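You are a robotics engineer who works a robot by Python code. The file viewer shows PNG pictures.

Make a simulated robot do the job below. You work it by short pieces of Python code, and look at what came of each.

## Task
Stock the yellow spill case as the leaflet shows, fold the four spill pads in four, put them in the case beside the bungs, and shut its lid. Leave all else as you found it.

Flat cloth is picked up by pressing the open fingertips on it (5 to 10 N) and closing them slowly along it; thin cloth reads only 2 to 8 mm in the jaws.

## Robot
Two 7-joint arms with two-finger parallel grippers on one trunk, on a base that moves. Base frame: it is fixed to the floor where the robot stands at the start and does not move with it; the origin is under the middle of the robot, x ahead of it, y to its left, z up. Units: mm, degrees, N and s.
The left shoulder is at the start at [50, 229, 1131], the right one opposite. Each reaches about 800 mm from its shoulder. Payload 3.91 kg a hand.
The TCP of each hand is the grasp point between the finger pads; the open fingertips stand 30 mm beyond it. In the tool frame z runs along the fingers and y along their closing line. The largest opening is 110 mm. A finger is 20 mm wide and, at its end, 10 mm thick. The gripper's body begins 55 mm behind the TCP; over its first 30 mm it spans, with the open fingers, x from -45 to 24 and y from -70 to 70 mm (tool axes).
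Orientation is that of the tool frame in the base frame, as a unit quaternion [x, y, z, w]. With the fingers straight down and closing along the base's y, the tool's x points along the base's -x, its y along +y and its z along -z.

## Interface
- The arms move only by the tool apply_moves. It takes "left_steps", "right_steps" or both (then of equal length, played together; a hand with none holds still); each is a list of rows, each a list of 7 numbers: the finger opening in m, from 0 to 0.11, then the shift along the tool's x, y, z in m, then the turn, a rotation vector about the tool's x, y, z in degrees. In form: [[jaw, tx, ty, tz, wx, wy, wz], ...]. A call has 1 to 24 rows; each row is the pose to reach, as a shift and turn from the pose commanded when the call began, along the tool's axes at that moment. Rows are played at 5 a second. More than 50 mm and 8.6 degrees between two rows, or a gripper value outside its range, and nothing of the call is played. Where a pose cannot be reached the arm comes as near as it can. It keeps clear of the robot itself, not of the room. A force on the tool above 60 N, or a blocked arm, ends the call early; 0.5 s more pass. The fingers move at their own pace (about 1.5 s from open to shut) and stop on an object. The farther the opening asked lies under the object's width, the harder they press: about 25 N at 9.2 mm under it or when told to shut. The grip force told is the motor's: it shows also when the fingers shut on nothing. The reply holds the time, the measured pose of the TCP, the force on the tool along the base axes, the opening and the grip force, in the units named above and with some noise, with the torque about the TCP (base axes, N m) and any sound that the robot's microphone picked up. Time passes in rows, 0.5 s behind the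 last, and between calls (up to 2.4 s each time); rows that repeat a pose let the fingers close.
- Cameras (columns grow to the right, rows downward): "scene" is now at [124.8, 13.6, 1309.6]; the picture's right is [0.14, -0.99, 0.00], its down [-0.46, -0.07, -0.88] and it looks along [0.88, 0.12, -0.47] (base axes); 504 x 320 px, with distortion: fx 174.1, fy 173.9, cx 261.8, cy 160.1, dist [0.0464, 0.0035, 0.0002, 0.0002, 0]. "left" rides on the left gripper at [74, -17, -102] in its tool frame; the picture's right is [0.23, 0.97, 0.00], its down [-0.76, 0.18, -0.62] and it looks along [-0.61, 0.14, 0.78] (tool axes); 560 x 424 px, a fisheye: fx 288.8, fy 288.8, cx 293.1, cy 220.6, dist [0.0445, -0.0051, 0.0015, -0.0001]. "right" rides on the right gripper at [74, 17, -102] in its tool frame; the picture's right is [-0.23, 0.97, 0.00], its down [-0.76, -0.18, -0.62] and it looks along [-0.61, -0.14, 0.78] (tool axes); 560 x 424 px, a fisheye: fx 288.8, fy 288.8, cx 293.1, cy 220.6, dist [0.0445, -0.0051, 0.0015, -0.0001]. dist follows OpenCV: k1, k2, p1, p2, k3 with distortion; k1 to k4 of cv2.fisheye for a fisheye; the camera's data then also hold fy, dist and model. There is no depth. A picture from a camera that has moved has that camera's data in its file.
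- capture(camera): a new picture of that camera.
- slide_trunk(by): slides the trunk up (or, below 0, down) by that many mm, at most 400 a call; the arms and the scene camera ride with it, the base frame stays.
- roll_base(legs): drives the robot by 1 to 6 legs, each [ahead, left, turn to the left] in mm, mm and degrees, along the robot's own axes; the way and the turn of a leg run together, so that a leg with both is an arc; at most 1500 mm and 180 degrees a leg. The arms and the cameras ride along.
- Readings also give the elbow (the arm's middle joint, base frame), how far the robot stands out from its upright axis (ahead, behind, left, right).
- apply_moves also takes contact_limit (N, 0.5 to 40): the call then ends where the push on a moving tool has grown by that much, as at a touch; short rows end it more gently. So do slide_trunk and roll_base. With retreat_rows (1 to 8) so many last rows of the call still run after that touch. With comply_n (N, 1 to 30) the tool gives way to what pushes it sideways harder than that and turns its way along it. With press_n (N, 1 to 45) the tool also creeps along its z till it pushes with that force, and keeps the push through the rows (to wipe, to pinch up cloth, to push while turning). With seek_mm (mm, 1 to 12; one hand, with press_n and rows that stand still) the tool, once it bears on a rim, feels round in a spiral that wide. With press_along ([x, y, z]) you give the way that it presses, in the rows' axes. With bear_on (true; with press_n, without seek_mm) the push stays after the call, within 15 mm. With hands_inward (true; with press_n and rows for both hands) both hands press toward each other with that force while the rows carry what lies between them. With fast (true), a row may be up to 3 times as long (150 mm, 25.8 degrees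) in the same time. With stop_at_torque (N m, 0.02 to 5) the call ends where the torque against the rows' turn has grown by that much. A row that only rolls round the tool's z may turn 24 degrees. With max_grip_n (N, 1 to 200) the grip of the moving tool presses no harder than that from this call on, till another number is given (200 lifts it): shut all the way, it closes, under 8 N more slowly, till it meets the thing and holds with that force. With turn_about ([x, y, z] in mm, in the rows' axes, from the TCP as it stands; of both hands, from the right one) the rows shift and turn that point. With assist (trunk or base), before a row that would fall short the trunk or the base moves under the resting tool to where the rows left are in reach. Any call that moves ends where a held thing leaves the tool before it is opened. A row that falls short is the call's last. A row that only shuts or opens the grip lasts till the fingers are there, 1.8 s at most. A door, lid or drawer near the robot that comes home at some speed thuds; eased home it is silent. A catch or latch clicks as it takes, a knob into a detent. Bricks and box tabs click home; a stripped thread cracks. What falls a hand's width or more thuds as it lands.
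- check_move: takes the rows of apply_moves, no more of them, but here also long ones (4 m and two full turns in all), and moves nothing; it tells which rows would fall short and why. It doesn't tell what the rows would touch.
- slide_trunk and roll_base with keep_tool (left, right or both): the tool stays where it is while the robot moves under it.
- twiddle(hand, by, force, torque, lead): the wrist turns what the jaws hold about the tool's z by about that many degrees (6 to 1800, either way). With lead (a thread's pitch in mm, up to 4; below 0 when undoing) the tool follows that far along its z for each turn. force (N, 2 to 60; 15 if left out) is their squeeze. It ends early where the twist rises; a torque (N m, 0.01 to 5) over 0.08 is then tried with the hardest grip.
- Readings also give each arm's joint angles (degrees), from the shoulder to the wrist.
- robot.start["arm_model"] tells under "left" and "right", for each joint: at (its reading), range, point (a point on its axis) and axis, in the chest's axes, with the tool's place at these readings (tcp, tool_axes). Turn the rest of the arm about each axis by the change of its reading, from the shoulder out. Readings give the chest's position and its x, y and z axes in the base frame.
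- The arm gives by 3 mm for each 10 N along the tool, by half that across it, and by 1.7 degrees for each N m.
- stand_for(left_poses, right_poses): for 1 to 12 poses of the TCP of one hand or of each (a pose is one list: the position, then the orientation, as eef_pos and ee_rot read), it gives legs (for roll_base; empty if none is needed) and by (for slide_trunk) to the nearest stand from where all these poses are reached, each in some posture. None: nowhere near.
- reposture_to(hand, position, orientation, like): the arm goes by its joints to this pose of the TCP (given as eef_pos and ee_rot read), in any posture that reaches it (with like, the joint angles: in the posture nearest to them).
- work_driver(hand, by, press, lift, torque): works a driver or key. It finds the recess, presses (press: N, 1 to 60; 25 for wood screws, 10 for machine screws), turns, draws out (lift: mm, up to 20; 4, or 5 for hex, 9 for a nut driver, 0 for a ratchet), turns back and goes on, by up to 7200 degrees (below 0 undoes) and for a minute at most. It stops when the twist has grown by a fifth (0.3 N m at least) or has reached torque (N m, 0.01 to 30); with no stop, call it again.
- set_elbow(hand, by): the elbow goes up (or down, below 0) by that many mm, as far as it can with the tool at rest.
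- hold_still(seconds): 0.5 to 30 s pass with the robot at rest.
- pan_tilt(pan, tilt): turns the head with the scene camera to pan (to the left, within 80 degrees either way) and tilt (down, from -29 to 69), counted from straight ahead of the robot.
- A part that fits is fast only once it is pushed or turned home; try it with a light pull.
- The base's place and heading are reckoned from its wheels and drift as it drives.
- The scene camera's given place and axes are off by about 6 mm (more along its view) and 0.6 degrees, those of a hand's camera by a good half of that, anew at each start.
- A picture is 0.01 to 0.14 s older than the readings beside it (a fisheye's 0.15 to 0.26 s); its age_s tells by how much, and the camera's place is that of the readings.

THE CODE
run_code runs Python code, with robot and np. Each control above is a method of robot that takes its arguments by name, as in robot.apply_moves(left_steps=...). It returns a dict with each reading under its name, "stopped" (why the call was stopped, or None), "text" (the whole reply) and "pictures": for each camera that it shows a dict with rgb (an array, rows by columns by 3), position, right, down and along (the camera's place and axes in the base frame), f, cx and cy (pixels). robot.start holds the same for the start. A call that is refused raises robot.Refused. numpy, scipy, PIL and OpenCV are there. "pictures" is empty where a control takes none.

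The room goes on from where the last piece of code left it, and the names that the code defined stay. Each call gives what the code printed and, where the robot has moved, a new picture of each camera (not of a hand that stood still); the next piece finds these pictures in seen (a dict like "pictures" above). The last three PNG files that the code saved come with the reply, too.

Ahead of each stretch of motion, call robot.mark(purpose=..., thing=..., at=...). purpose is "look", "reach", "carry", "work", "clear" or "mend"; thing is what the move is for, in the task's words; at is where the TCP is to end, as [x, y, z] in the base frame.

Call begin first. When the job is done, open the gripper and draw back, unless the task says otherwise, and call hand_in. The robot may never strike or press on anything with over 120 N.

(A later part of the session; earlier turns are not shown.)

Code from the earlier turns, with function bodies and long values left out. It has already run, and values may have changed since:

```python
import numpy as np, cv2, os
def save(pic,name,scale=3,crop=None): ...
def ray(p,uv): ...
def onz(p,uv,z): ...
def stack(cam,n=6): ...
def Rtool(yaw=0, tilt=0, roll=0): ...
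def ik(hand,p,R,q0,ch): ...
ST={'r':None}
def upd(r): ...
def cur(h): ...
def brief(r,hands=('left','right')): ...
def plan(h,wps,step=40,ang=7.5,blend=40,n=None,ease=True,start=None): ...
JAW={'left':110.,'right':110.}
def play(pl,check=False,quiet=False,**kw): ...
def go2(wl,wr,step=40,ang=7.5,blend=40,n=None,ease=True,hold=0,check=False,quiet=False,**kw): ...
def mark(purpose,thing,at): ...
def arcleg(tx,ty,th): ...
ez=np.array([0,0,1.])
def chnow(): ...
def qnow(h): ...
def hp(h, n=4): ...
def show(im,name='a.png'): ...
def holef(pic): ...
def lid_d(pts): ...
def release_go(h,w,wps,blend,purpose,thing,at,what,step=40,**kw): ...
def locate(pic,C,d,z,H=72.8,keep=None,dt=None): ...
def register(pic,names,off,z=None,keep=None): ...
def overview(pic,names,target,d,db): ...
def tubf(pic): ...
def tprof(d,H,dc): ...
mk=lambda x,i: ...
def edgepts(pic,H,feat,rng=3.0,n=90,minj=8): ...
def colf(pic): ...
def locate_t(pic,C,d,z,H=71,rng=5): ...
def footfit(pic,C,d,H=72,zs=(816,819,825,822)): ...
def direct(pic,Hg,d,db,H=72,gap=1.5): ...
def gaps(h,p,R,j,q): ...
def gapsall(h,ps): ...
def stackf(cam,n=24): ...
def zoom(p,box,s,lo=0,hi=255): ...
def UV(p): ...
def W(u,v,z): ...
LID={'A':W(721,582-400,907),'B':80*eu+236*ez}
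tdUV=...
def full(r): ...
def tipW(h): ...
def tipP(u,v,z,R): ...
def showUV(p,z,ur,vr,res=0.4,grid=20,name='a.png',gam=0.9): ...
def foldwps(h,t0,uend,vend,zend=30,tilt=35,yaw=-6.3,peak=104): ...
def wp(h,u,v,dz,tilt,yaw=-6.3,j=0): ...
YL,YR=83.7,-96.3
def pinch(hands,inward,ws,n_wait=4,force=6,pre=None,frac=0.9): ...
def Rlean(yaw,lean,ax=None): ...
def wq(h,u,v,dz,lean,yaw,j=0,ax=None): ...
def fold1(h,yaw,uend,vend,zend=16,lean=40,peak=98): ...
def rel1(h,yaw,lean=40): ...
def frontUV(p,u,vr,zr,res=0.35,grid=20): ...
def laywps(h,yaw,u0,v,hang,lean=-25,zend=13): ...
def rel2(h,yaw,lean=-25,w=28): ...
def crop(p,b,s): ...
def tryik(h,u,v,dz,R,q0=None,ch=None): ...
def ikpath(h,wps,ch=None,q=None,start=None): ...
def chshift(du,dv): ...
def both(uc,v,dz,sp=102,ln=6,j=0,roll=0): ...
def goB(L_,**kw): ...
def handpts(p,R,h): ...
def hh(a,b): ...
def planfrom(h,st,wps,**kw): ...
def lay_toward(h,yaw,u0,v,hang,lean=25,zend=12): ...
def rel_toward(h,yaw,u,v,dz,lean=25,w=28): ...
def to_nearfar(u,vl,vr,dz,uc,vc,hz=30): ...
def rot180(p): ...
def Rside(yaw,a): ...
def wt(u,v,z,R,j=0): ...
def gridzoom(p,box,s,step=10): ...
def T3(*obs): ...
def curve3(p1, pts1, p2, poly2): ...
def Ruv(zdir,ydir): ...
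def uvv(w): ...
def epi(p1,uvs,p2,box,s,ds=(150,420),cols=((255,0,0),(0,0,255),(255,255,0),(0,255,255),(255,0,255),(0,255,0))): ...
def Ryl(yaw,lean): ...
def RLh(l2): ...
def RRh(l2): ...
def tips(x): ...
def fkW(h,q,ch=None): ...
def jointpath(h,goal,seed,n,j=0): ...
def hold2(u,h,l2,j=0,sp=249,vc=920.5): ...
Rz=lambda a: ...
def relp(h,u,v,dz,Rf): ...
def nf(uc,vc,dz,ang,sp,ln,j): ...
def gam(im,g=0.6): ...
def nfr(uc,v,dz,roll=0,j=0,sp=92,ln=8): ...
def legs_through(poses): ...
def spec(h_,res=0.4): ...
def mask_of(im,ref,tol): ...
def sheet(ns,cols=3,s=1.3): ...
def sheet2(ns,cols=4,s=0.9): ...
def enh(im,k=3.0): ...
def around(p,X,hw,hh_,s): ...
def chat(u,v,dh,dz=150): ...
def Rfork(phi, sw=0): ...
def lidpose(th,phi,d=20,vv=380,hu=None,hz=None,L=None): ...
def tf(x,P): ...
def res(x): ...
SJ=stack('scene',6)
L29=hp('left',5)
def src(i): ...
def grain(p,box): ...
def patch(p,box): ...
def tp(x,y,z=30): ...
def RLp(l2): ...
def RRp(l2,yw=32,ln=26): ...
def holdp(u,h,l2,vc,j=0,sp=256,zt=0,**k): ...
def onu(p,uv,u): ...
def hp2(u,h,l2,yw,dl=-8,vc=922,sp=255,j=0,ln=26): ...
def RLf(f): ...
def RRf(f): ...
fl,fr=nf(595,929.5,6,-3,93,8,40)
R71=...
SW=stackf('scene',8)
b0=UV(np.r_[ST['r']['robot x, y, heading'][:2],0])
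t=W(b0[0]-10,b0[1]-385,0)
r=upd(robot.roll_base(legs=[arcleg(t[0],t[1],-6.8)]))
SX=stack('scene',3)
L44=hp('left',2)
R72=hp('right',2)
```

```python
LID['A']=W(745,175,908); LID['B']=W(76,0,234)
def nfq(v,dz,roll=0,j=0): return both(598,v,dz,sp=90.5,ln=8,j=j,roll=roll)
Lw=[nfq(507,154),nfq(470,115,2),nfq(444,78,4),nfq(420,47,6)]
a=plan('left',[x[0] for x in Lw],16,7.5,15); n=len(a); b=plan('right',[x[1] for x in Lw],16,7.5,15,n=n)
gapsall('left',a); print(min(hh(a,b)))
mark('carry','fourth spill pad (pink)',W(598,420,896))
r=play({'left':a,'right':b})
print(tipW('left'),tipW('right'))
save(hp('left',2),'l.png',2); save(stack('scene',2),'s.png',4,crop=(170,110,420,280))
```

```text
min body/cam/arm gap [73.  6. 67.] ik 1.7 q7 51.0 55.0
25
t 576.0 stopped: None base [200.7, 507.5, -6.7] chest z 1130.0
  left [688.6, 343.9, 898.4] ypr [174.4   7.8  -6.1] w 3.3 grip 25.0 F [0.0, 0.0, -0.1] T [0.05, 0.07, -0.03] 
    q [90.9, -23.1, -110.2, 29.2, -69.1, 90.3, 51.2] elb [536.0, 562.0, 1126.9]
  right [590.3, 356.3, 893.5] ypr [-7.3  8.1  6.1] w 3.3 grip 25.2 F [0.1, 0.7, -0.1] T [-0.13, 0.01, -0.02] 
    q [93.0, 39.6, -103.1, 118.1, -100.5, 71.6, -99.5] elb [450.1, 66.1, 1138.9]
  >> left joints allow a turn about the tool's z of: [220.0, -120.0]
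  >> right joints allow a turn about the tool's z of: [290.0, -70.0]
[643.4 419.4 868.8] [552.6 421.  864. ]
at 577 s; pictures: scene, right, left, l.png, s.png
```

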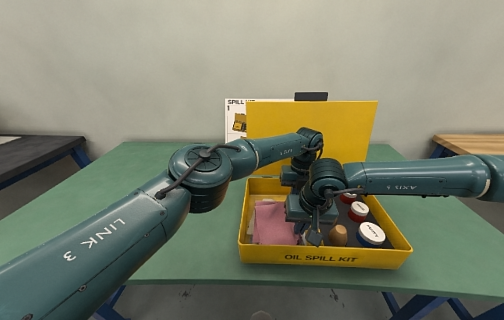

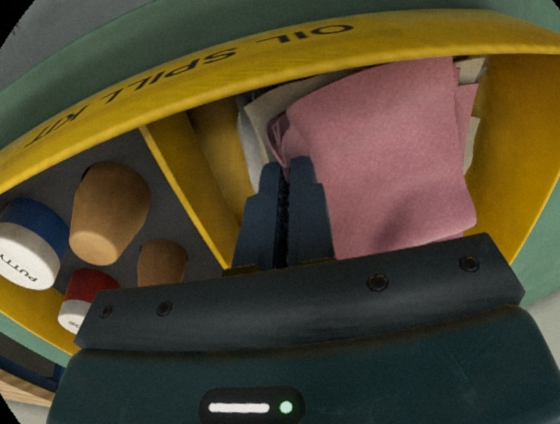

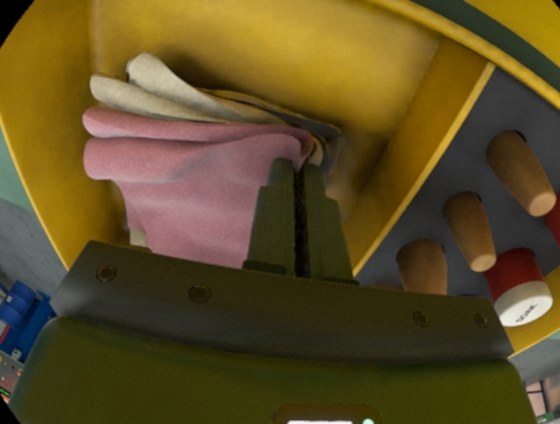

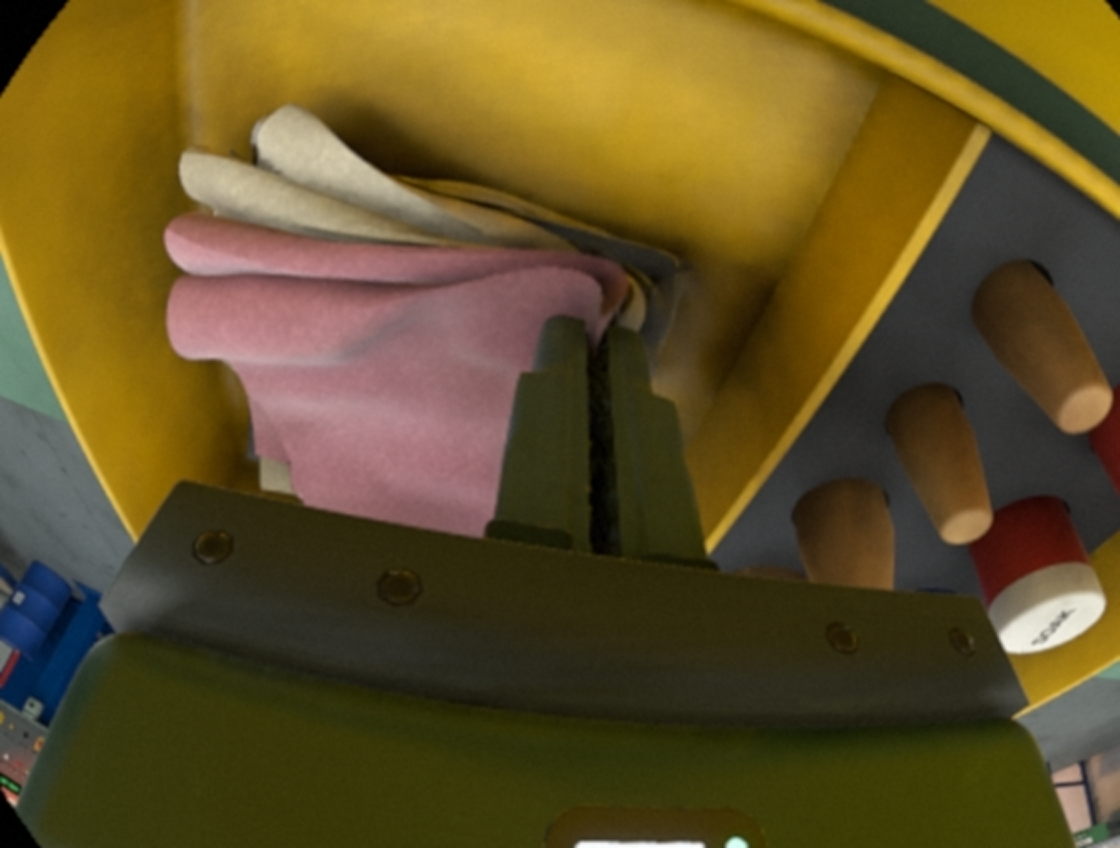

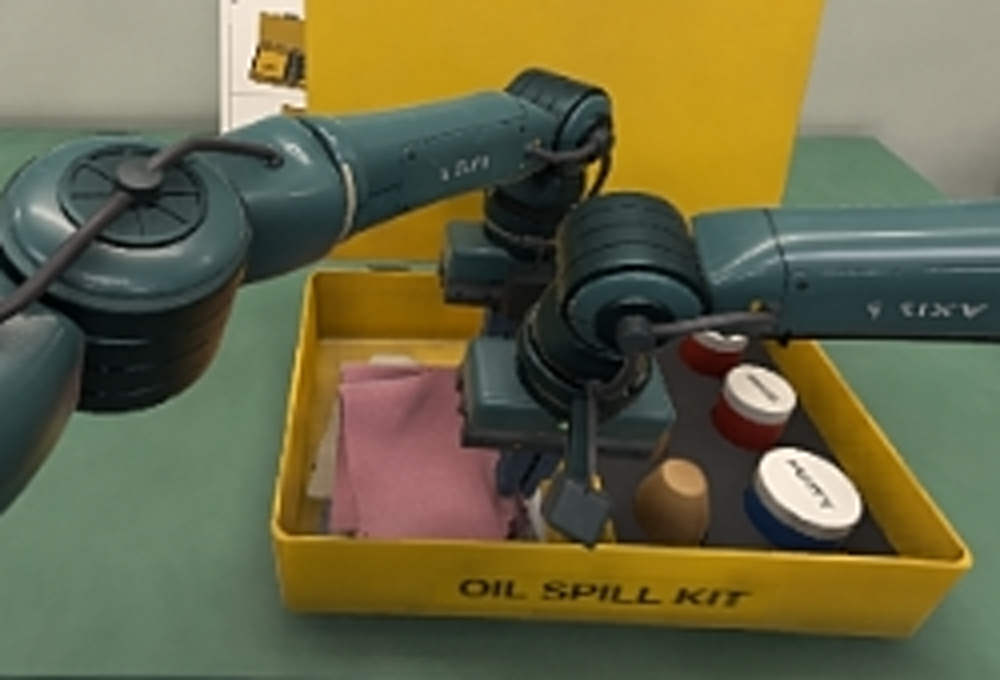

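```python
def RforkR(phi): return Rlean(YR,90-phi)
def lidR(th,phi,d=20,vv=379,hu=745,hz=908,L=274):
    R=RforkR(phi); E=W(hu-L*np.cos(np.radians(th)),vv,hz+L*np.sin(np.radians(th)))
    return E+R.apply([0,0,d-30]),R
for dz in (0,90,130,150):
    c,Rc=chnow(); ch=(c+dz*ez,Rc); q=np.array([117,28,-114,90,-65,80,-36.]); o=[]
    for th,phi in ((109,68),(85,72),(55,72),(25,60),(0,46)):
        p,R=lidR(th,phi); q,ep,er,J=ik('right',p,R,q,ch); o.append((th,float(ep),int(q[3]),int(q[5])))
    print(dz,o,q.round(),UV(J[3]).round())
def nfq2(uc,v,dz,roll,j): return both(uc,v,dz,sp=90.5,ln=8,j=j,roll=roll)
rel=[nfq2(598,419,50,6,16),nfq2(598,418,54,6,26),nfq2(598,417,61,6,27),nfq2(597,417,73,5,28),nfq2(595,420,92,3,30),nfq2(593,423,104,2,30)]
a=[x[0] for x in rel]; b=[x[1] for x in rel]
g=hh(a,b); print(g); gapsall('left',a)
if min(g)>=22:
    mark('clear','fourth spill pad (pink)',W(593,423,1090))
    r=play({'left':a,'right':b})
    r=upd(robot.slide_trunk(by=135)); brief(r); print(tipW('left').round(),tipW('right').round())
    L45=hp('left',3); R73=hp('right',3); SY=stack('scene',3)
    save(L45,'l.png',2); save(R73,'r.png',2)
```

```text
0 [(109, 2.1, 7, 87), (85, 0.0, 66, 84), (55, 0.0, 107, 79), (25, 3.4, 141, 71), (0, 40.9, 141, 112)] [  57.   36.  -82.  142. -158.  113.   -0.] [409. 129. 989.]
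90 [(109, 0.0, 38, 74), (85, 0.0, 78, 75), (55, 0.0, 115, 70), (25, 9.1, 141, 75), (0, 3.7, 141, 88)] [  97.   20. -145.  142. -162.   89.   53.] [ 485.  201. 1237.]
130 [(109, 0.0, 43, 69), (85, 0.0, 81, 70), (55, 0.0, 117, 66), (25, 5.0, 141, 75), (0, 8.2, 135, 88)] [  90.   18. -145.  136. -162.   88.   53.] [ 489.  213. 1245.]
150 [(109, 0.0, 45, 67), (85, 0.0, 82, 68), (55, 0.0, 118, 64), (25, 0.8, 141, 74), (0, 10.2, 132, 87)] [  87.   17. -145.  132. -162.   88.   53.] [ 489.  218. 1249.]
[25, 25, 25, 25, 25, 25]
min body/cam/arm gap [74.  7. 68.] ik 2.7 q7 53.0 57.0
t 578.2 stopped: None base [200.7, 507.5, -6.7] chest z 1128.9
  left [684.4, 347.4, 956.3] ypr [174.3   8.1  -2.1] w 30.4 grip 0.0 F [-0.4, 0.1, 0.0] T [0.0, -0.01, -0.02] 
    q [90.4, -15.9, -86.6, 39.8, -86.5, 98.7, 57.1] elb [553.9, 594.1, 1131.9]
  right [586.4, 362.5, 950.8] ypr [-6.5  7.9  2.1] w 30.4 grip 0.1 F [-0.1, 0.5, -0.3] T [-0.08, 0.02, 0.0] 
    q [100.2, 36.8, -99.4, 118.2, -91.8, 80.1, -98.9] elb [456.9, 78.0, 1172.1]
  >> left joints allow a turn about the tool's z of: [230.0, -110.0]
  >> right joints allow a turn about the tool's z of: [270.0, -70.0]
t 580.5 stopped: None base [200.7, 507.5, -6.7] chest z 1263.6
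  left [684.0, 348.2, 1089.9] ypr [174.3   8.3  -2.1] w 30.4 grip 0.0 F [0.0, -0.2, -0.2] T [0.03, 0.05, -0.03] 
    q [89.7, -15.7, -85.2, 40.3, -88.1, 99.3, 57.3] elb [555.1, 595.0, 1264.1]
  right [586.6, 362.7, 1084.9] ypr [-6.5  7.9  2.1] w 30.4 grip 0.1 F [0.1, 0.7, -0.5] T [-0.11, 0.02, 0.01] 
    q [100.4, 36.7, -99.7, 118.2, -91.8, 79.8, -98.8] elb [457.1, 79.0, 1306.8]
[ 638.  421. 1060.] [ 548.  425. 1055.]
at 580 s; pictures: scene, right, left, l.png, r.png
```

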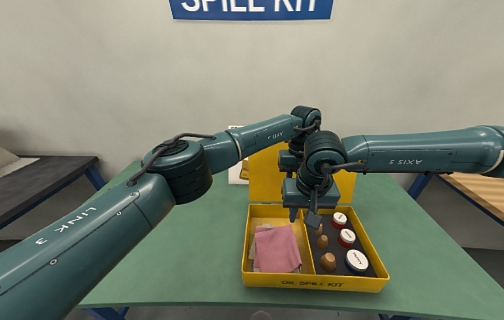

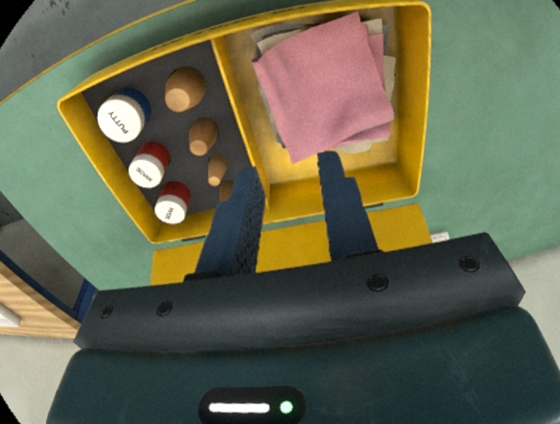

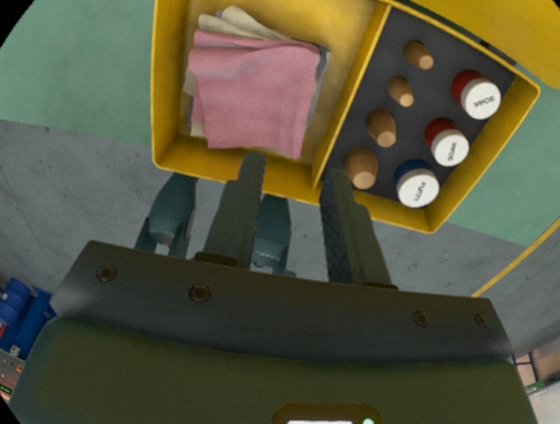

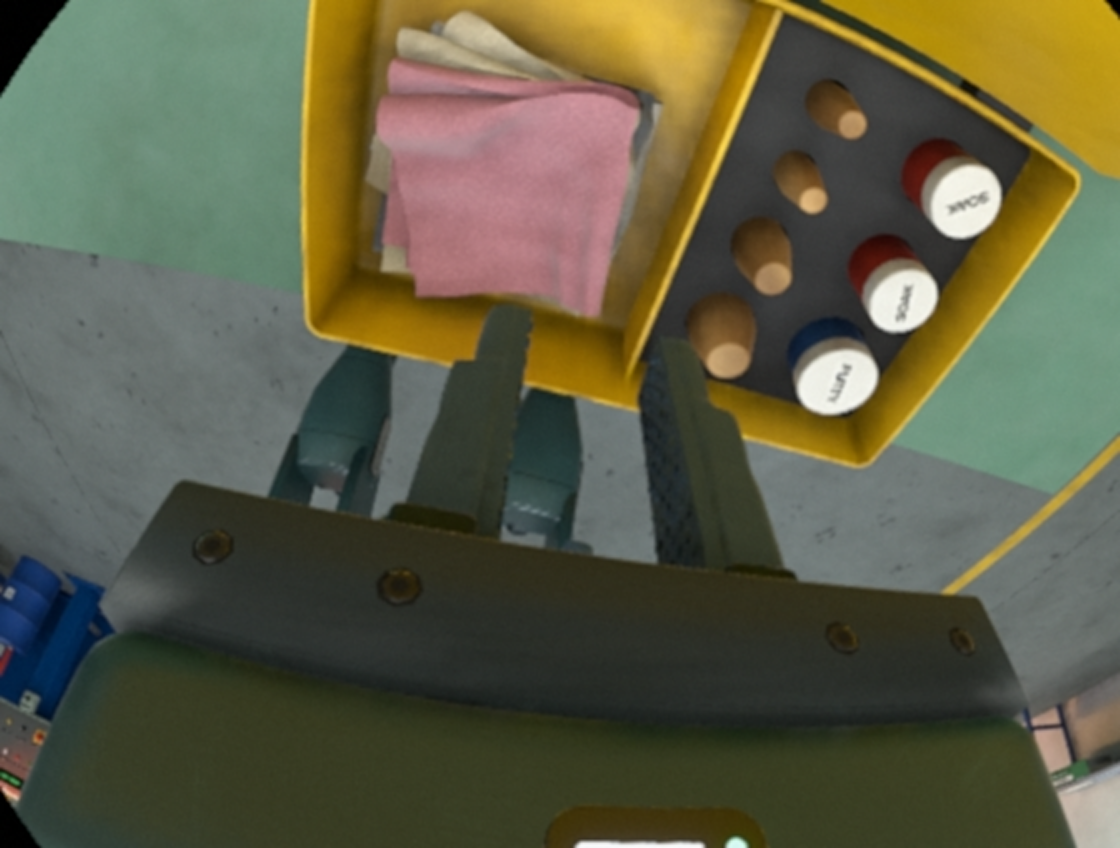

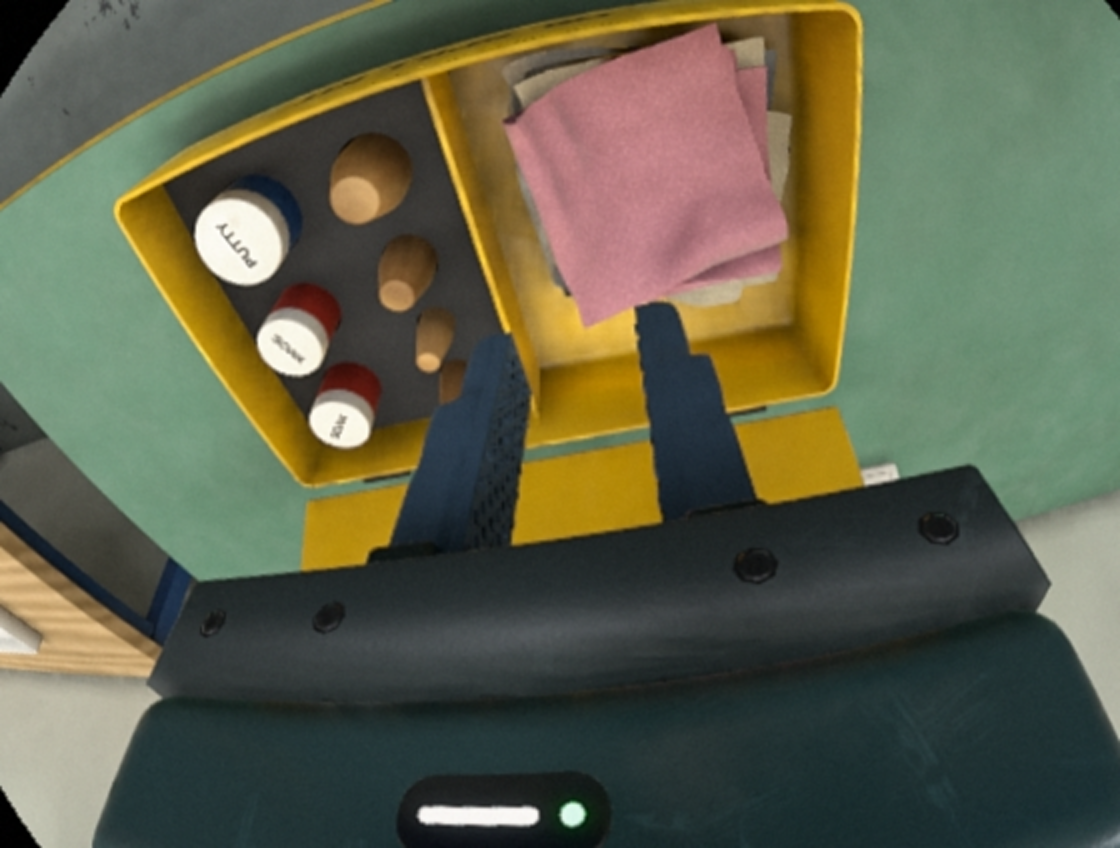

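```python
print('RR');T3((R73,(151,243)),(L45,(540,89)))
print('FR');T3((R73,(57,103)),(L45,(432,233)))
print('FL');T3((R73,(430,2)),(L45,(154,166)))
for nm,uv in dict(RR=(151,243),RL=(419,196),FR=(57,103),FL=(430,2),Fmid=(200,32),Rmid=(290,220)).items(): print(nm,UV(onz(R73,np.array(uv,float),900)).round(1))
print('lid bottom',UV(onz(R73,np.array([419,203.5]),910)).round(1),UV(onz(R73,np.array([152,251.]),910)).round(1))
TT=8.
def fork(th,phi,d=18,play_=5,vv=379,hu=746,hz=904,L=277,du=0,sw=0):
    R=RforkR(phi); t=np.radians(th); dl=np.radians(th-phi)
    rad=np.array([-np.cos(t),np.sin(t)]); nrm=np.array([np.sin(t),np.cos(t)])
    e=np.array([hu+du,hz])+L*rad+nrm*TT/2*0.6
    up=np.array([np.sin(np.radians(phi)),np.cos(np.radians(phi))]); zd=np.array([np.cos(np.radians(phi)),-np.sin(np.radians(phi))])
    a_=TT/2*np.cos(dl); b_=d*abs(np.tan(dl))+TT/2/np.cos(dl)
    c=e+zd*(d-30)-up*np.sign(dl)*(b_-a_)/2*min(1,abs(dl)/0.1)
    return W(c[0],vv,c[1]),R,max(17,a_+b_+play_)
Lrest=wt(520,800,1090,Rtool(100,0),42)
for du,sched in [(0,[(109,68),(85,76),(55,78),(25,68),(0,54)]),(25,[(109,63),(85,74),(55,76),(25,65),(0,50)]),(45,[(109,60),(85,72),(55,74),(25,63),(0,48)])]:
    ths=np.linspace(109,0,16); ph=np.interp(ths[::-1],[s[0] for s in sched][::-1],[s[1] for s in sched][::-1])[::-1]
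    arc=[fork(t,p_,du=du,vv=390) for t,p_ in zip(ths,ph)]
    pre=(arc[0][0]-arc[0][1].apply([0,0,50]),arc[0][1],40)
    b=plan('right',[wt(560,400,1120,Rlean(-40,10),36),wt(690,385,1205,RforkR(72),40),pre],n=8)+arc
    a=plan('left',[wt(630,600,1080,Rlean(160,-5),40),Lrest],n=5); a+=[a[-1]]*(len(b)-len(a))
    q=qnow('right'); o=[]
    for p,R,j in b: q,ep,er,J=ik('right',p,R,q,chnow()); o.append((int(ep),int(q[3])))
    print(du,o[8::2]); r=play({'left':a,'right':b},check=True)
```

```text
RR
[726.5 172.9 899.9] [0.9, 1.2]
FR
[483.  186.3 904. ] [0.1, 0.1]
FL
[494.  580.3 903. ] [2.7, 2.0]
RR [727.3 171.1 900. ]
RL [743.1 573.9 900. ]
FR [483.4 182.8 900. ]
FL [494.2 578.9 900. ]
Fmid [481.2 366.9 900. ]
Rmid [738.9 390.  900. ]
lid bottom [747.4 570.4 910. ] [734.9 171.  910. ]
0 [(0, 46), (0, 65), (0, 83), (0, 100), (0, 116), (0, 130), (0, 138), (0, 139)]
24 rows; every row is in reach
25 [(0, 42), (0, 60), (0, 78), (0, 96), (0, 112), (0, 127), (0, 135), (0, 136)]
24 rows; every row is in reach
45 [(0, 36), (0, 55), (0, 74), (0, 93), (0, 109), (0, 124), (0, 133), (0, 133)]
24 rows; every row is in reach
at 580 s; pictures: scene
```

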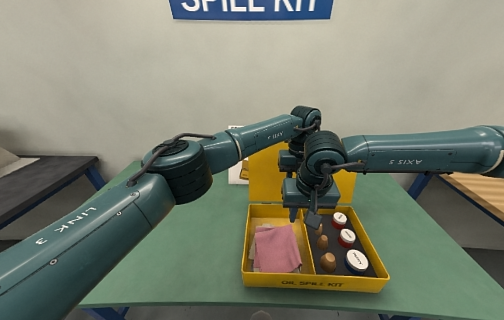

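```python
sched=[(109,68),(85,76),(55,78),(25,68),(0,54)]
f0=fork(109,68,hu=742,hz=902,L=278,vv=388)
pre=(f0[0]-f0[1].apply([0,0,52]),f0[1],36)
n=16
b=plan('right',[wt(535,400,1085,Rlean(-14,8),32),wt(560,385,1150,Rlean(-50,12),34),wt(700,386,1222,Rlean(-88,19),36),pre],n=n,blend=60)
a=plan('left',[wt(640,520,1075,Rlean(172,-8),34),wt(600,700,1085,Rlean(140,-2),42),Lrest],n=12,blend=60); a+=[a[-1]]*(n-12)
g=hh(a,b); print(g); gapsall('left',a); gapsall('right',b); print([int(lid_d(tips(x)[None])[0]) for x in b])
r=play({'left':a,'right':b},check=True)
if min(g)>=23 and 'every row is in reach' in r['text']:
    mark('reach','lid of the spill case',f0[0])
    r=play({'left':a,'right':b}); print(tipW('right').round(1))
    R74=hp('right',4); SZ=stackf('scene',6)
    show(gridzoom(R74,(100,20,480,290),4,20),'a.png'); show(gridzoom(SZ,(230,90,400,300),6,10),'b.png')
```

```text
[29, 28, 39, 83, 124, 156, 179, 189, 196, 204, 233, 250, 261, 275, 293, 302]
min body/cam/arm gap [140.  71. 132.] ik 0.0 q7 -17.0 60.0
min body/cam/arm gap [124. 153. 158.] ik 0.0 q7 -95.0 -45.0
[244, 252, 253, 252, 251, 248, 241, 225, 205, 186, 165, 143, 114, 80, 49, 40]
16 rows; every row is in reach
t 584.1 stopped: None base [200.7, 507.5, -6.7] chest z 1262.9
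  left [604.0, 739.4, 1119.9] ypr [99.8 -0.3 -0.2] w 40.3 grip 0.0 F [-0.1, -0.1, 0.2] T [0.03, 0.01, -0.03] 
    q [86.3, 66.9, -76.3, 121.9, -85.9, 99.3, -18.3] elb [447.0, 991.1, 1259.0]
  right [840.5, 299.6, 1220.8] ypr [-96.4   0.1  21.7] w 36.3 grip 0.1 F [-0.3, 0.7, -0.6] T [-0.09, -0.05, 0.01] 
    q [106.5, 15.9, -95.8, 52.1, -89.5, 81.2, -53.9] elb [503.9, 178.0, 1347.0]
  >> left joints allow a turn about the tool's z of: [150.0, -190.0]
  >> right joints allow a turn about the tool's z of: [220.0, -110.0]
[ 814.3  388.5 1192.9]
at 584 s; pictures: scene, right, left, a.png, b.png
```

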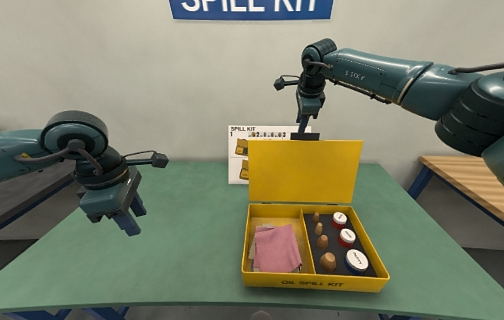

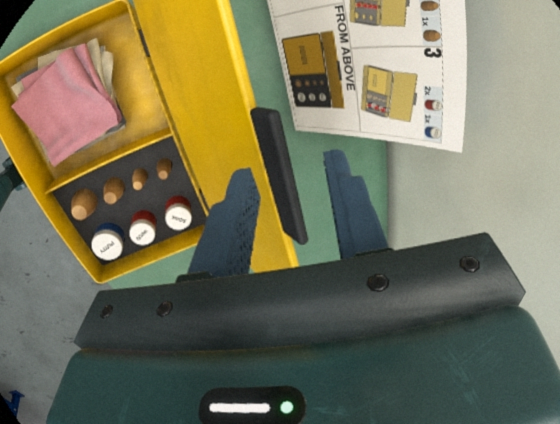

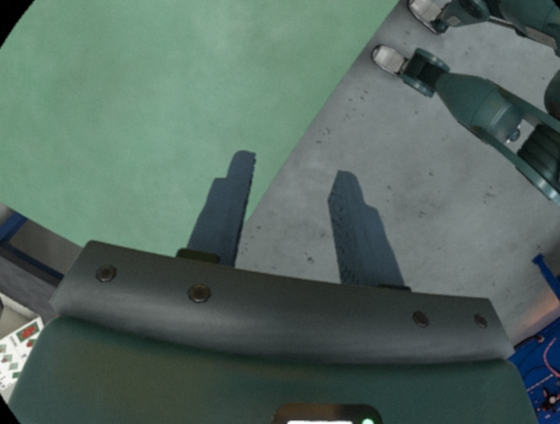

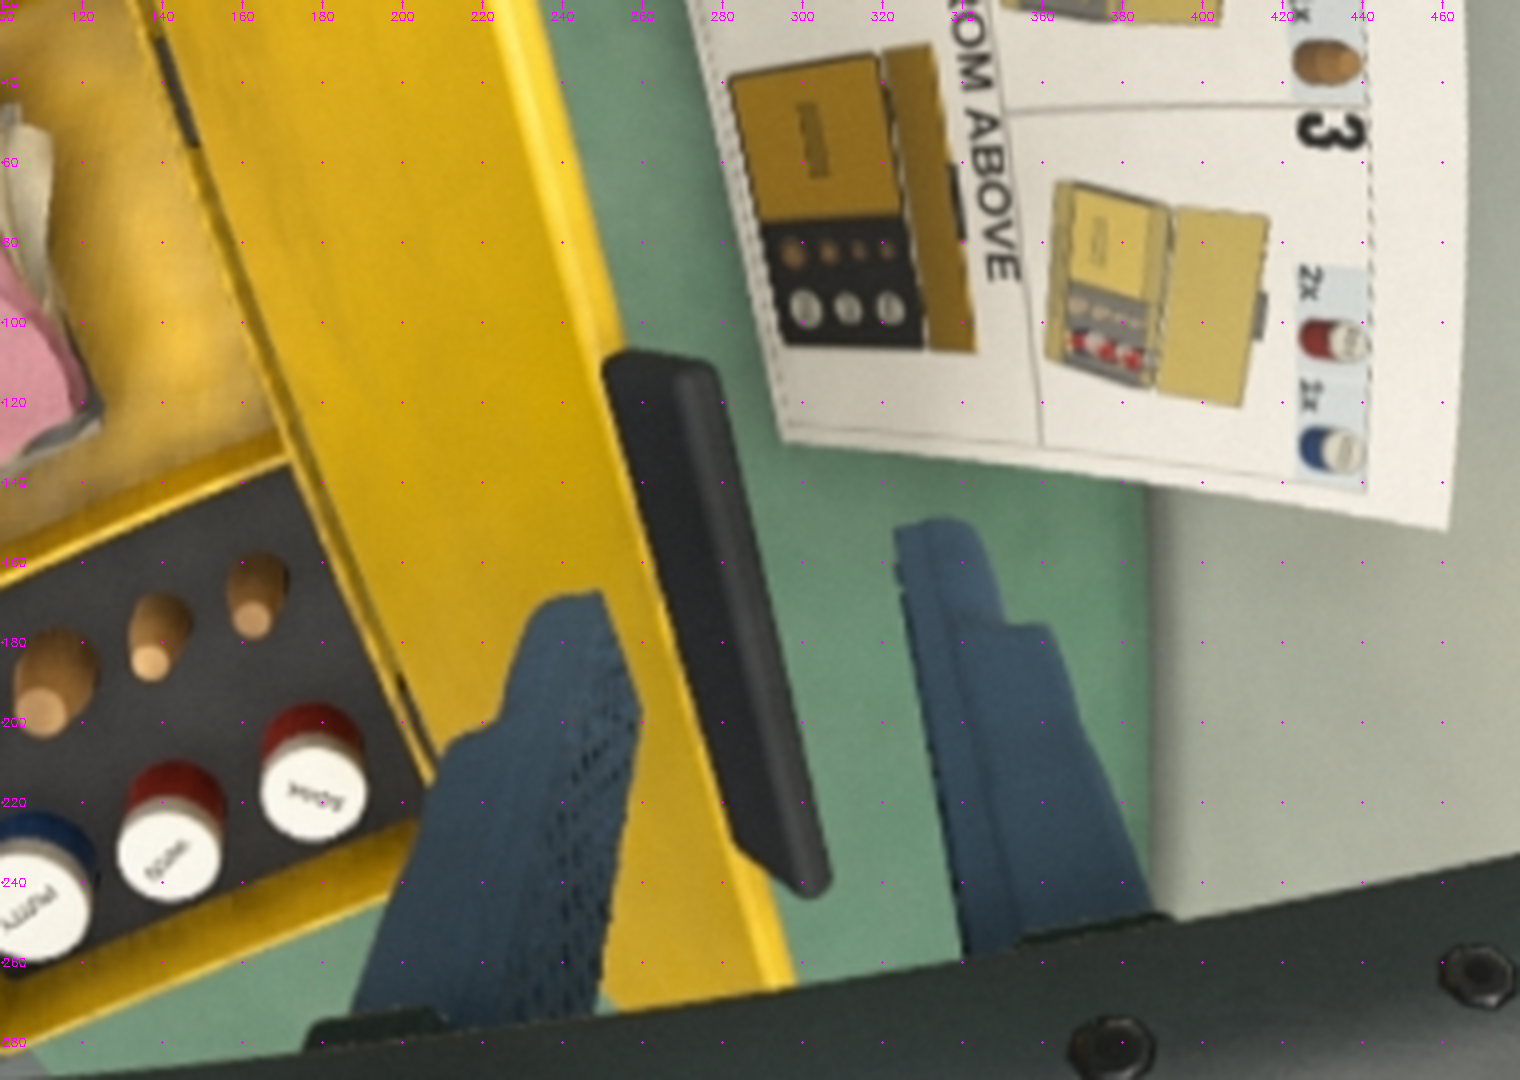

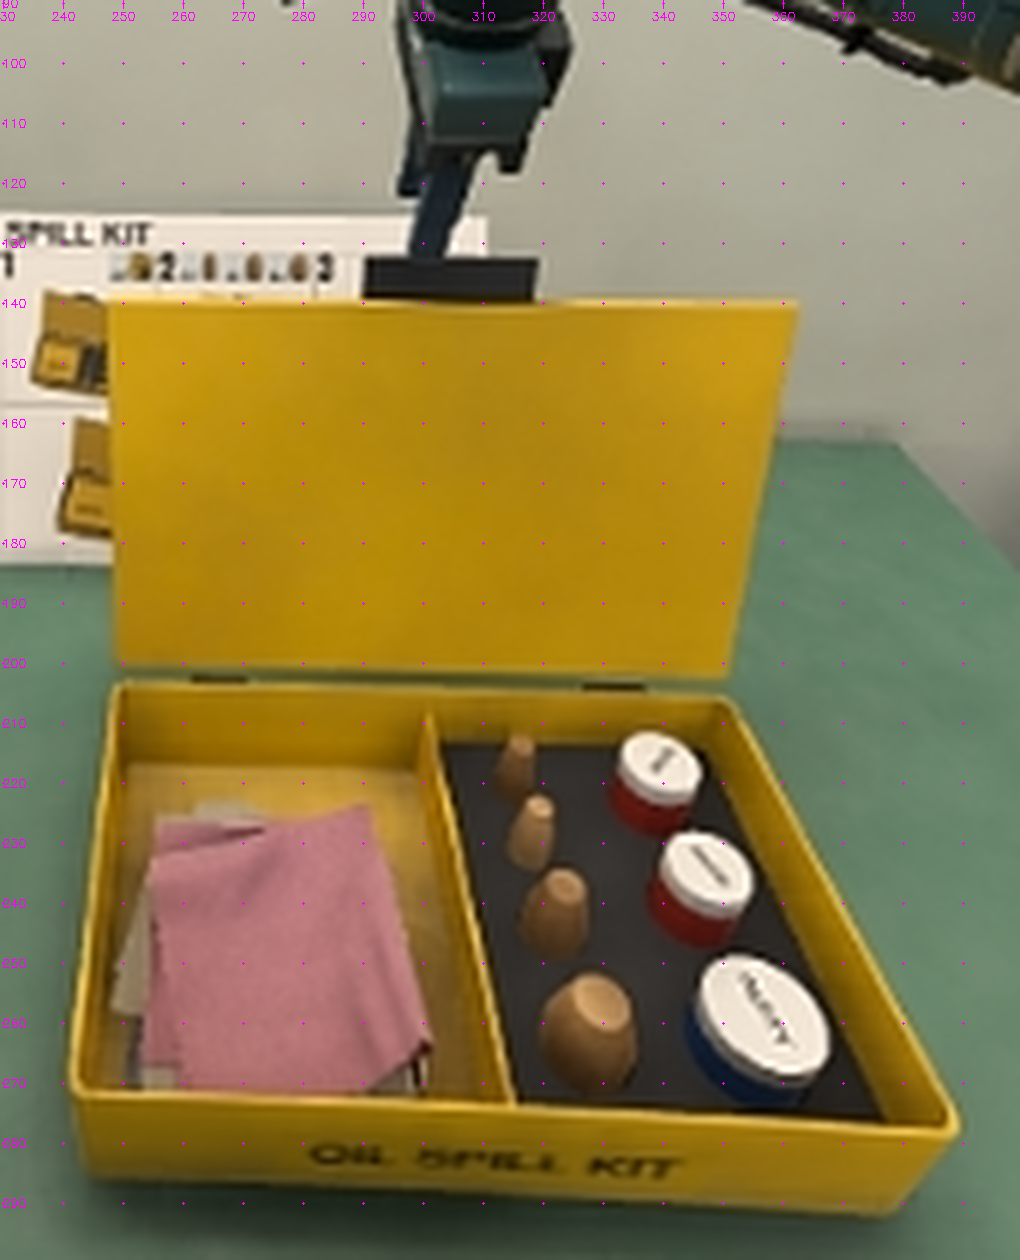

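```python
print('tab L');T3((R74,(272.5,111)),(SZ,(290,132.5)))
print('tab R');T3((R74,(302.5,241.5)),(SZ,(319.3,132.7)))
for z in (1160,1165):
    print(z,[UV(onz(R74,np.array(uv,float),z)).round(1) for uv in ((268,113),(278,112),(297.5,242),(307,239))])
print('lid edge',[UV(onz(R74,np.array(uv,float),1139)).round(1) for uv in ((250.5,111),(283.5,232),(222,20),(234,20))])
print('rim',[UV(onz(R74,np.array(uv,float),901)).round(1) for uv in ((143,42),(203,196),(98,283),(45,192))])
```

```text
tab L
[ 818.   422.2 1174.5] [7.8, 1.2]
tab R
[ 813.8  325.9 1175. ] [2.0, 0.4]
1160 [array([ 818.7,  413.4, 1160. ]), array([ 824.6,  411.9, 1160. ]), array([ 813.5,  311.7, 1160. ]), array([ 821.4,  310.5, 1160. ])]
1165 [array([ 817.5,  414.9, 1165. ]), array([ 823.3,  413.5, 1165. ]), array([ 812.5,  316.3, 1165. ]), array([ 820.2,  315.1, 1165. ])]
lid edge [array([ 812.7,  412.5, 1139. ]), array([ 808.7,  309.1, 1139. ]), array([ 812.3,  472.6, 1139. ]), array([ 819.1,  470.5, 1139. ])]
rim [array([744.4, 495.4, 901. ]), array([737.2, 247.7, 901. ]), array([481.6, 176.2, 901. ]), array([511.4, 370. , 901. ])]
at 584 s; pictures: none, as the robot has not moved
```

```python
TT=7.
def fk_(th,**k):
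    ph=np.interp(th,[0,25,55,85,106.3],[54,68,78,76,68]); return fork(th,ph,hu=741,hz=903,L=276,vv=380,**k)
f0=fk_(106.3,play_=9)
b=plan('right',[(f0[0]-f0[1].apply([0,0,22]),f0[1],34),f0],step=18,blend=10)
ths=[104.5,101.5,97.5,92.5,87,81,75,69,63.5,59,56]
arc=[fk_(t,play_=6) for t in ths]
js=[round(x[2]) for x in arc]; print(js)
# jaw in steps of 3 mm or more only
jj=f0[2]; arc2=[]
for p,R,j in arc:
    if abs(j-jj)>=3 or j>jj+1.5: jj=j if abs(j-jj)>=3 else jj+3
    arc2.append((p,R,jj))
print([round(x[2]) for x in arc2])
r=play({'right':b+arc2},check=True)
if 'every row is in reach' in r['text']:
    mark('work','lid of the spill case',arc2[-1][0])
    r=play({'right':b+arc2})
    R75=hp('right',3); SZ2=stack('scene',3)
    show(gridzoom(R75,(180,60,420,280),4,20),'a.png'); save(SZ2,'b.png',4,crop=(210,80,430,300))
```

```text
[26, 24, 22, 19, 17, 17, 17, 17, 17, 19, 20]
[26, 26, 22, 22, 17, 17, 17, 17, 17, 20, 20]
15 rows; every row is in reach
t 588.1 stopped: None base [200.7, 507.5, -6.7] chest z 1264.1
  right [627.0, 313.4, 1145.0] ypr [-96.1   0.2  12.4] w 20.2 grip 1.0 F [-1.3, 0.7, -1.6] T [-0.09, 0.03, -0.01] 
    q [107.0, 41.7, -97.7, 112.4, -88.6, 84.4, -20.2] elb [433.0, 59.8, 1333.0]
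  >> right joints allow a turn about the tool's z of: [190.0, -150.0]
at 588 s; pictures: scene, right, a.png, b.png
```

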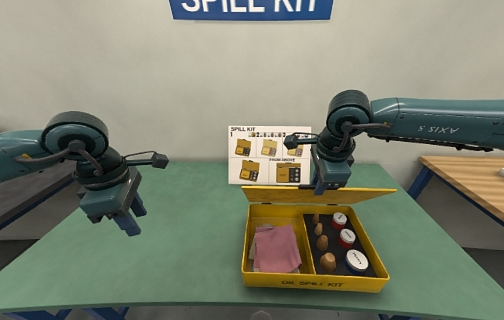

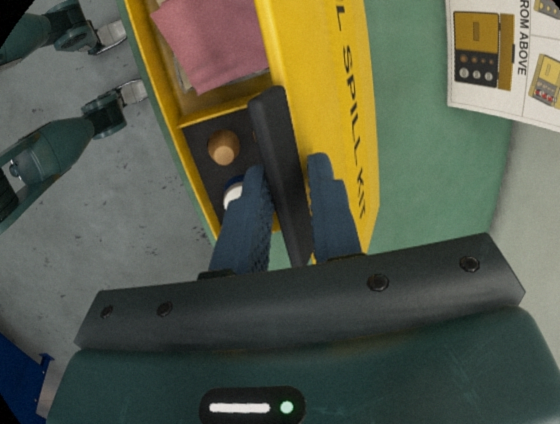

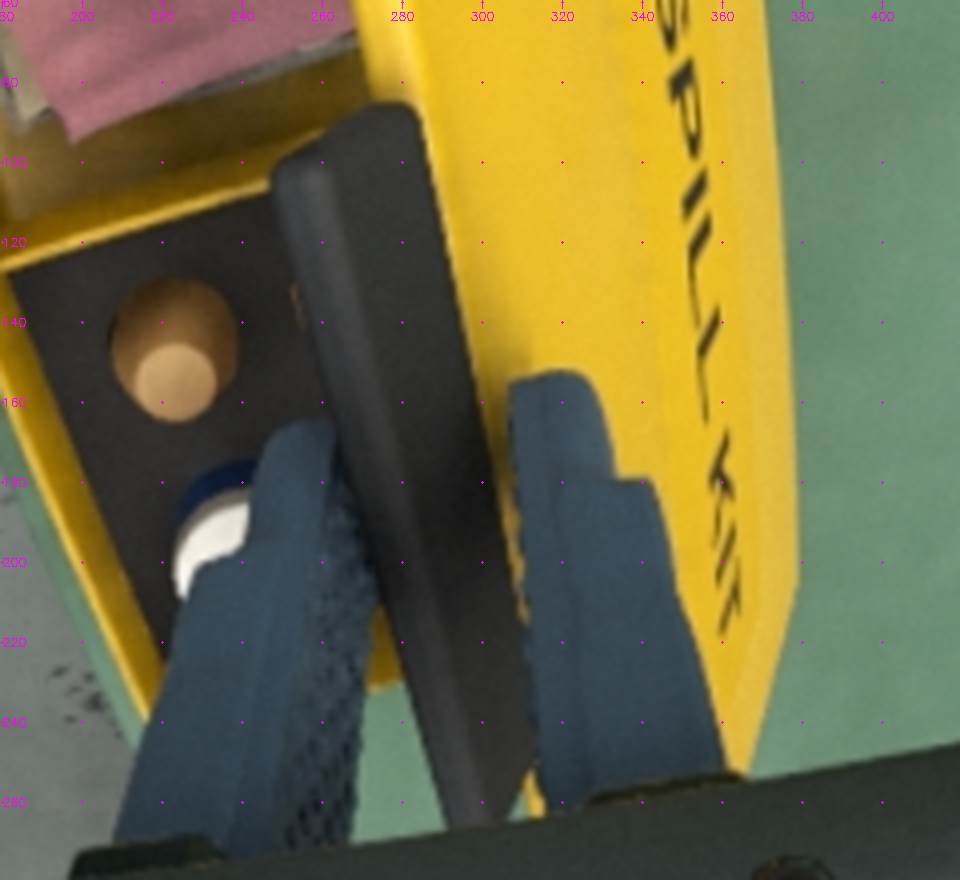

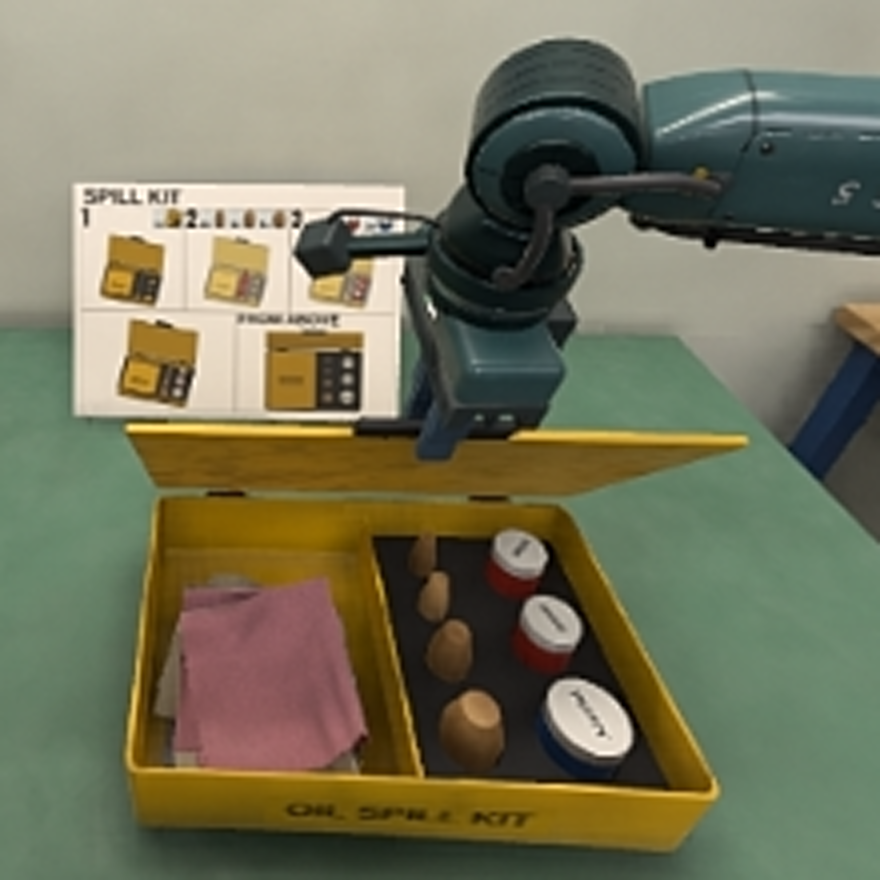

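```python
p,R,w=cur('right'); print('y axis',UV(R.apply([0,1,0])).round(2))
o=R.inv().apply(R75['position']-p)
for uv in ((247.5,106),(263,166),(275,205),(291,264)):
    d=R.inv().apply(ray(R75,np.array(uv,float))); s=(-(w/2+0.5)-o[1])/d[1]; print(uv,(o+s*d).round(1))
for xx in (-52,48): pass
for uv in ((256,101),(298,264)):
    d=R.inv().apply(ray(R75,np.array(uv,float)))
    print(uv,[(o+d*(zz-o[2])/d[2]).round(1) for zz in (8,12,16)])
ths=[53,48.5,43,37,31,25,19.5,14.5,10.5,7.3,5,3.5]
arc=[fk_(t,play_=7) for t in ths]
jj=JAW['right']; arc3=[]
for p_,R_,j in arc:
    if j>jj+1: jj=max(j,jj+3)
    arc3.append((p_,R_,jj))
print([round(x[2]) for x in arc3],[UV(tips(x))[[0,2]].round().tolist() for x in arc3[-3:]])
r=play({'right':arc3+[fk_(0,play_=7),fk_(-2,play_=7)]},check=True)
```

```text
y axis [1.  0.  0.2]
(247.5, 106) [ 40.8 -10.6  27.1]
(263, 166) [ 12.4 -10.6  20.1]
(275, 205) [-10.2 -10.6  18.8]
(291, 264) [-46.7 -10.6  10.5]
(256, 101) [array([46.6, -2.7,  8. ]), array([45.6, -3.4, 12. ]), array([44.7, -4.1, 16. ])]
(298, 264) [array([-45. ,  -6.1,   8. ]), array([-49.2,  -7. ,  12. ]), array([-53.5,  -7.9,  16. ])]
[23, 23, 26, 26, 29, 32, 32, 35, 35, 38, 38, 38] [[488.0, 932.0], [487.0, 921.0], [487.0, 915.0]]
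14 rows; every row is in reach
at 588 s; pictures: scene
```

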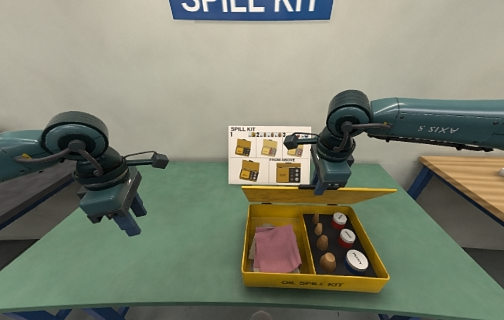

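```python
def fk2(th,L=273,**k):
    ph=np.interp(th,[0,25,55,85,106.3],[54,68,78,76,68]); return fork(th,ph,hu=741,hz=903,L=L,vv=380,**k)
arc=[fk2(t,L=275 if t>50 else 273,play_=7) for t in ths]
jj=JAW['right']; arc3=[]
for p_,R_,j in arc:
    if j>jj+1: jj=max(j,jj+3)
    arc3.append((p_,R_,jj))
pe,Re,je=arc3[-1]
mark('work','lid of the spill case',pe-24*ez)
r=play({'right':arc3})
if not r['stopped']:
    r=play({'right':[(pe-k*ez,Re,je) for k in np.arange(4,41,3.)]},contact_limit=8)
    print(tipW('right').round(1),(cur('right')[0]-pe).round(1))
    R76=hp('right',3); SZ3=stack('scene',3)
    show(gridzoom(R76,(150,40,450,280),4,20),'a.png'); save(SZ3,'b.png',4,crop=(210,140,430,320))
```

```text
t 590.9 stopped: None base [200.7, 507.6, -6.7] chest z 1264.0
  right [507.4, 329.2, 939.7] ypr [-96.5  -0.2  34.3] w 38.1 grip 6.7 F [-8.8, 3.1, 0.2] T [-0.11, -0.37, -0.09] 
    q [78.4, 40.5, -123.8, 138.5, -161.5, 83.6, 24.3] elb [438.1, 61.9, 1204.0]
  >> right joints allow a turn about the tool's z of: [160.0, -220.0]
t 592.1 stopped: stopped in row 3 (right hand): the force on the tool changed by as much as was asked; the commanded pose now lies on the row's line, as far along as the tool got base [200.9, 507.5, -6.7] chest z 1264.0
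  right [508.7, 329.2, 935.3] ypr [-96.2  -0.7  34.7] w 43.8 grip 0.0 F [-0.4, 0.9, -0.3] T [-0.09, 0.0, -0.03] 
    q [77.5, 40.8, -123.9, 138.1, -162.9, 83.1, 24.5] elb [436.0, 61.0, 1199.9]
  >> right joints allow a turn about the tool's z of: [150.0, -220.0]
  >> stopped in row 3 (right hand): the force on the tool changed by as much as was asked; the commanded pose now lies on the row's line, as far along as the tool got
[487.2 382.5 910.6] [-2.7  2.5 -4. ]
at 592 s; pictures: scene, right, a.png, b.png
```

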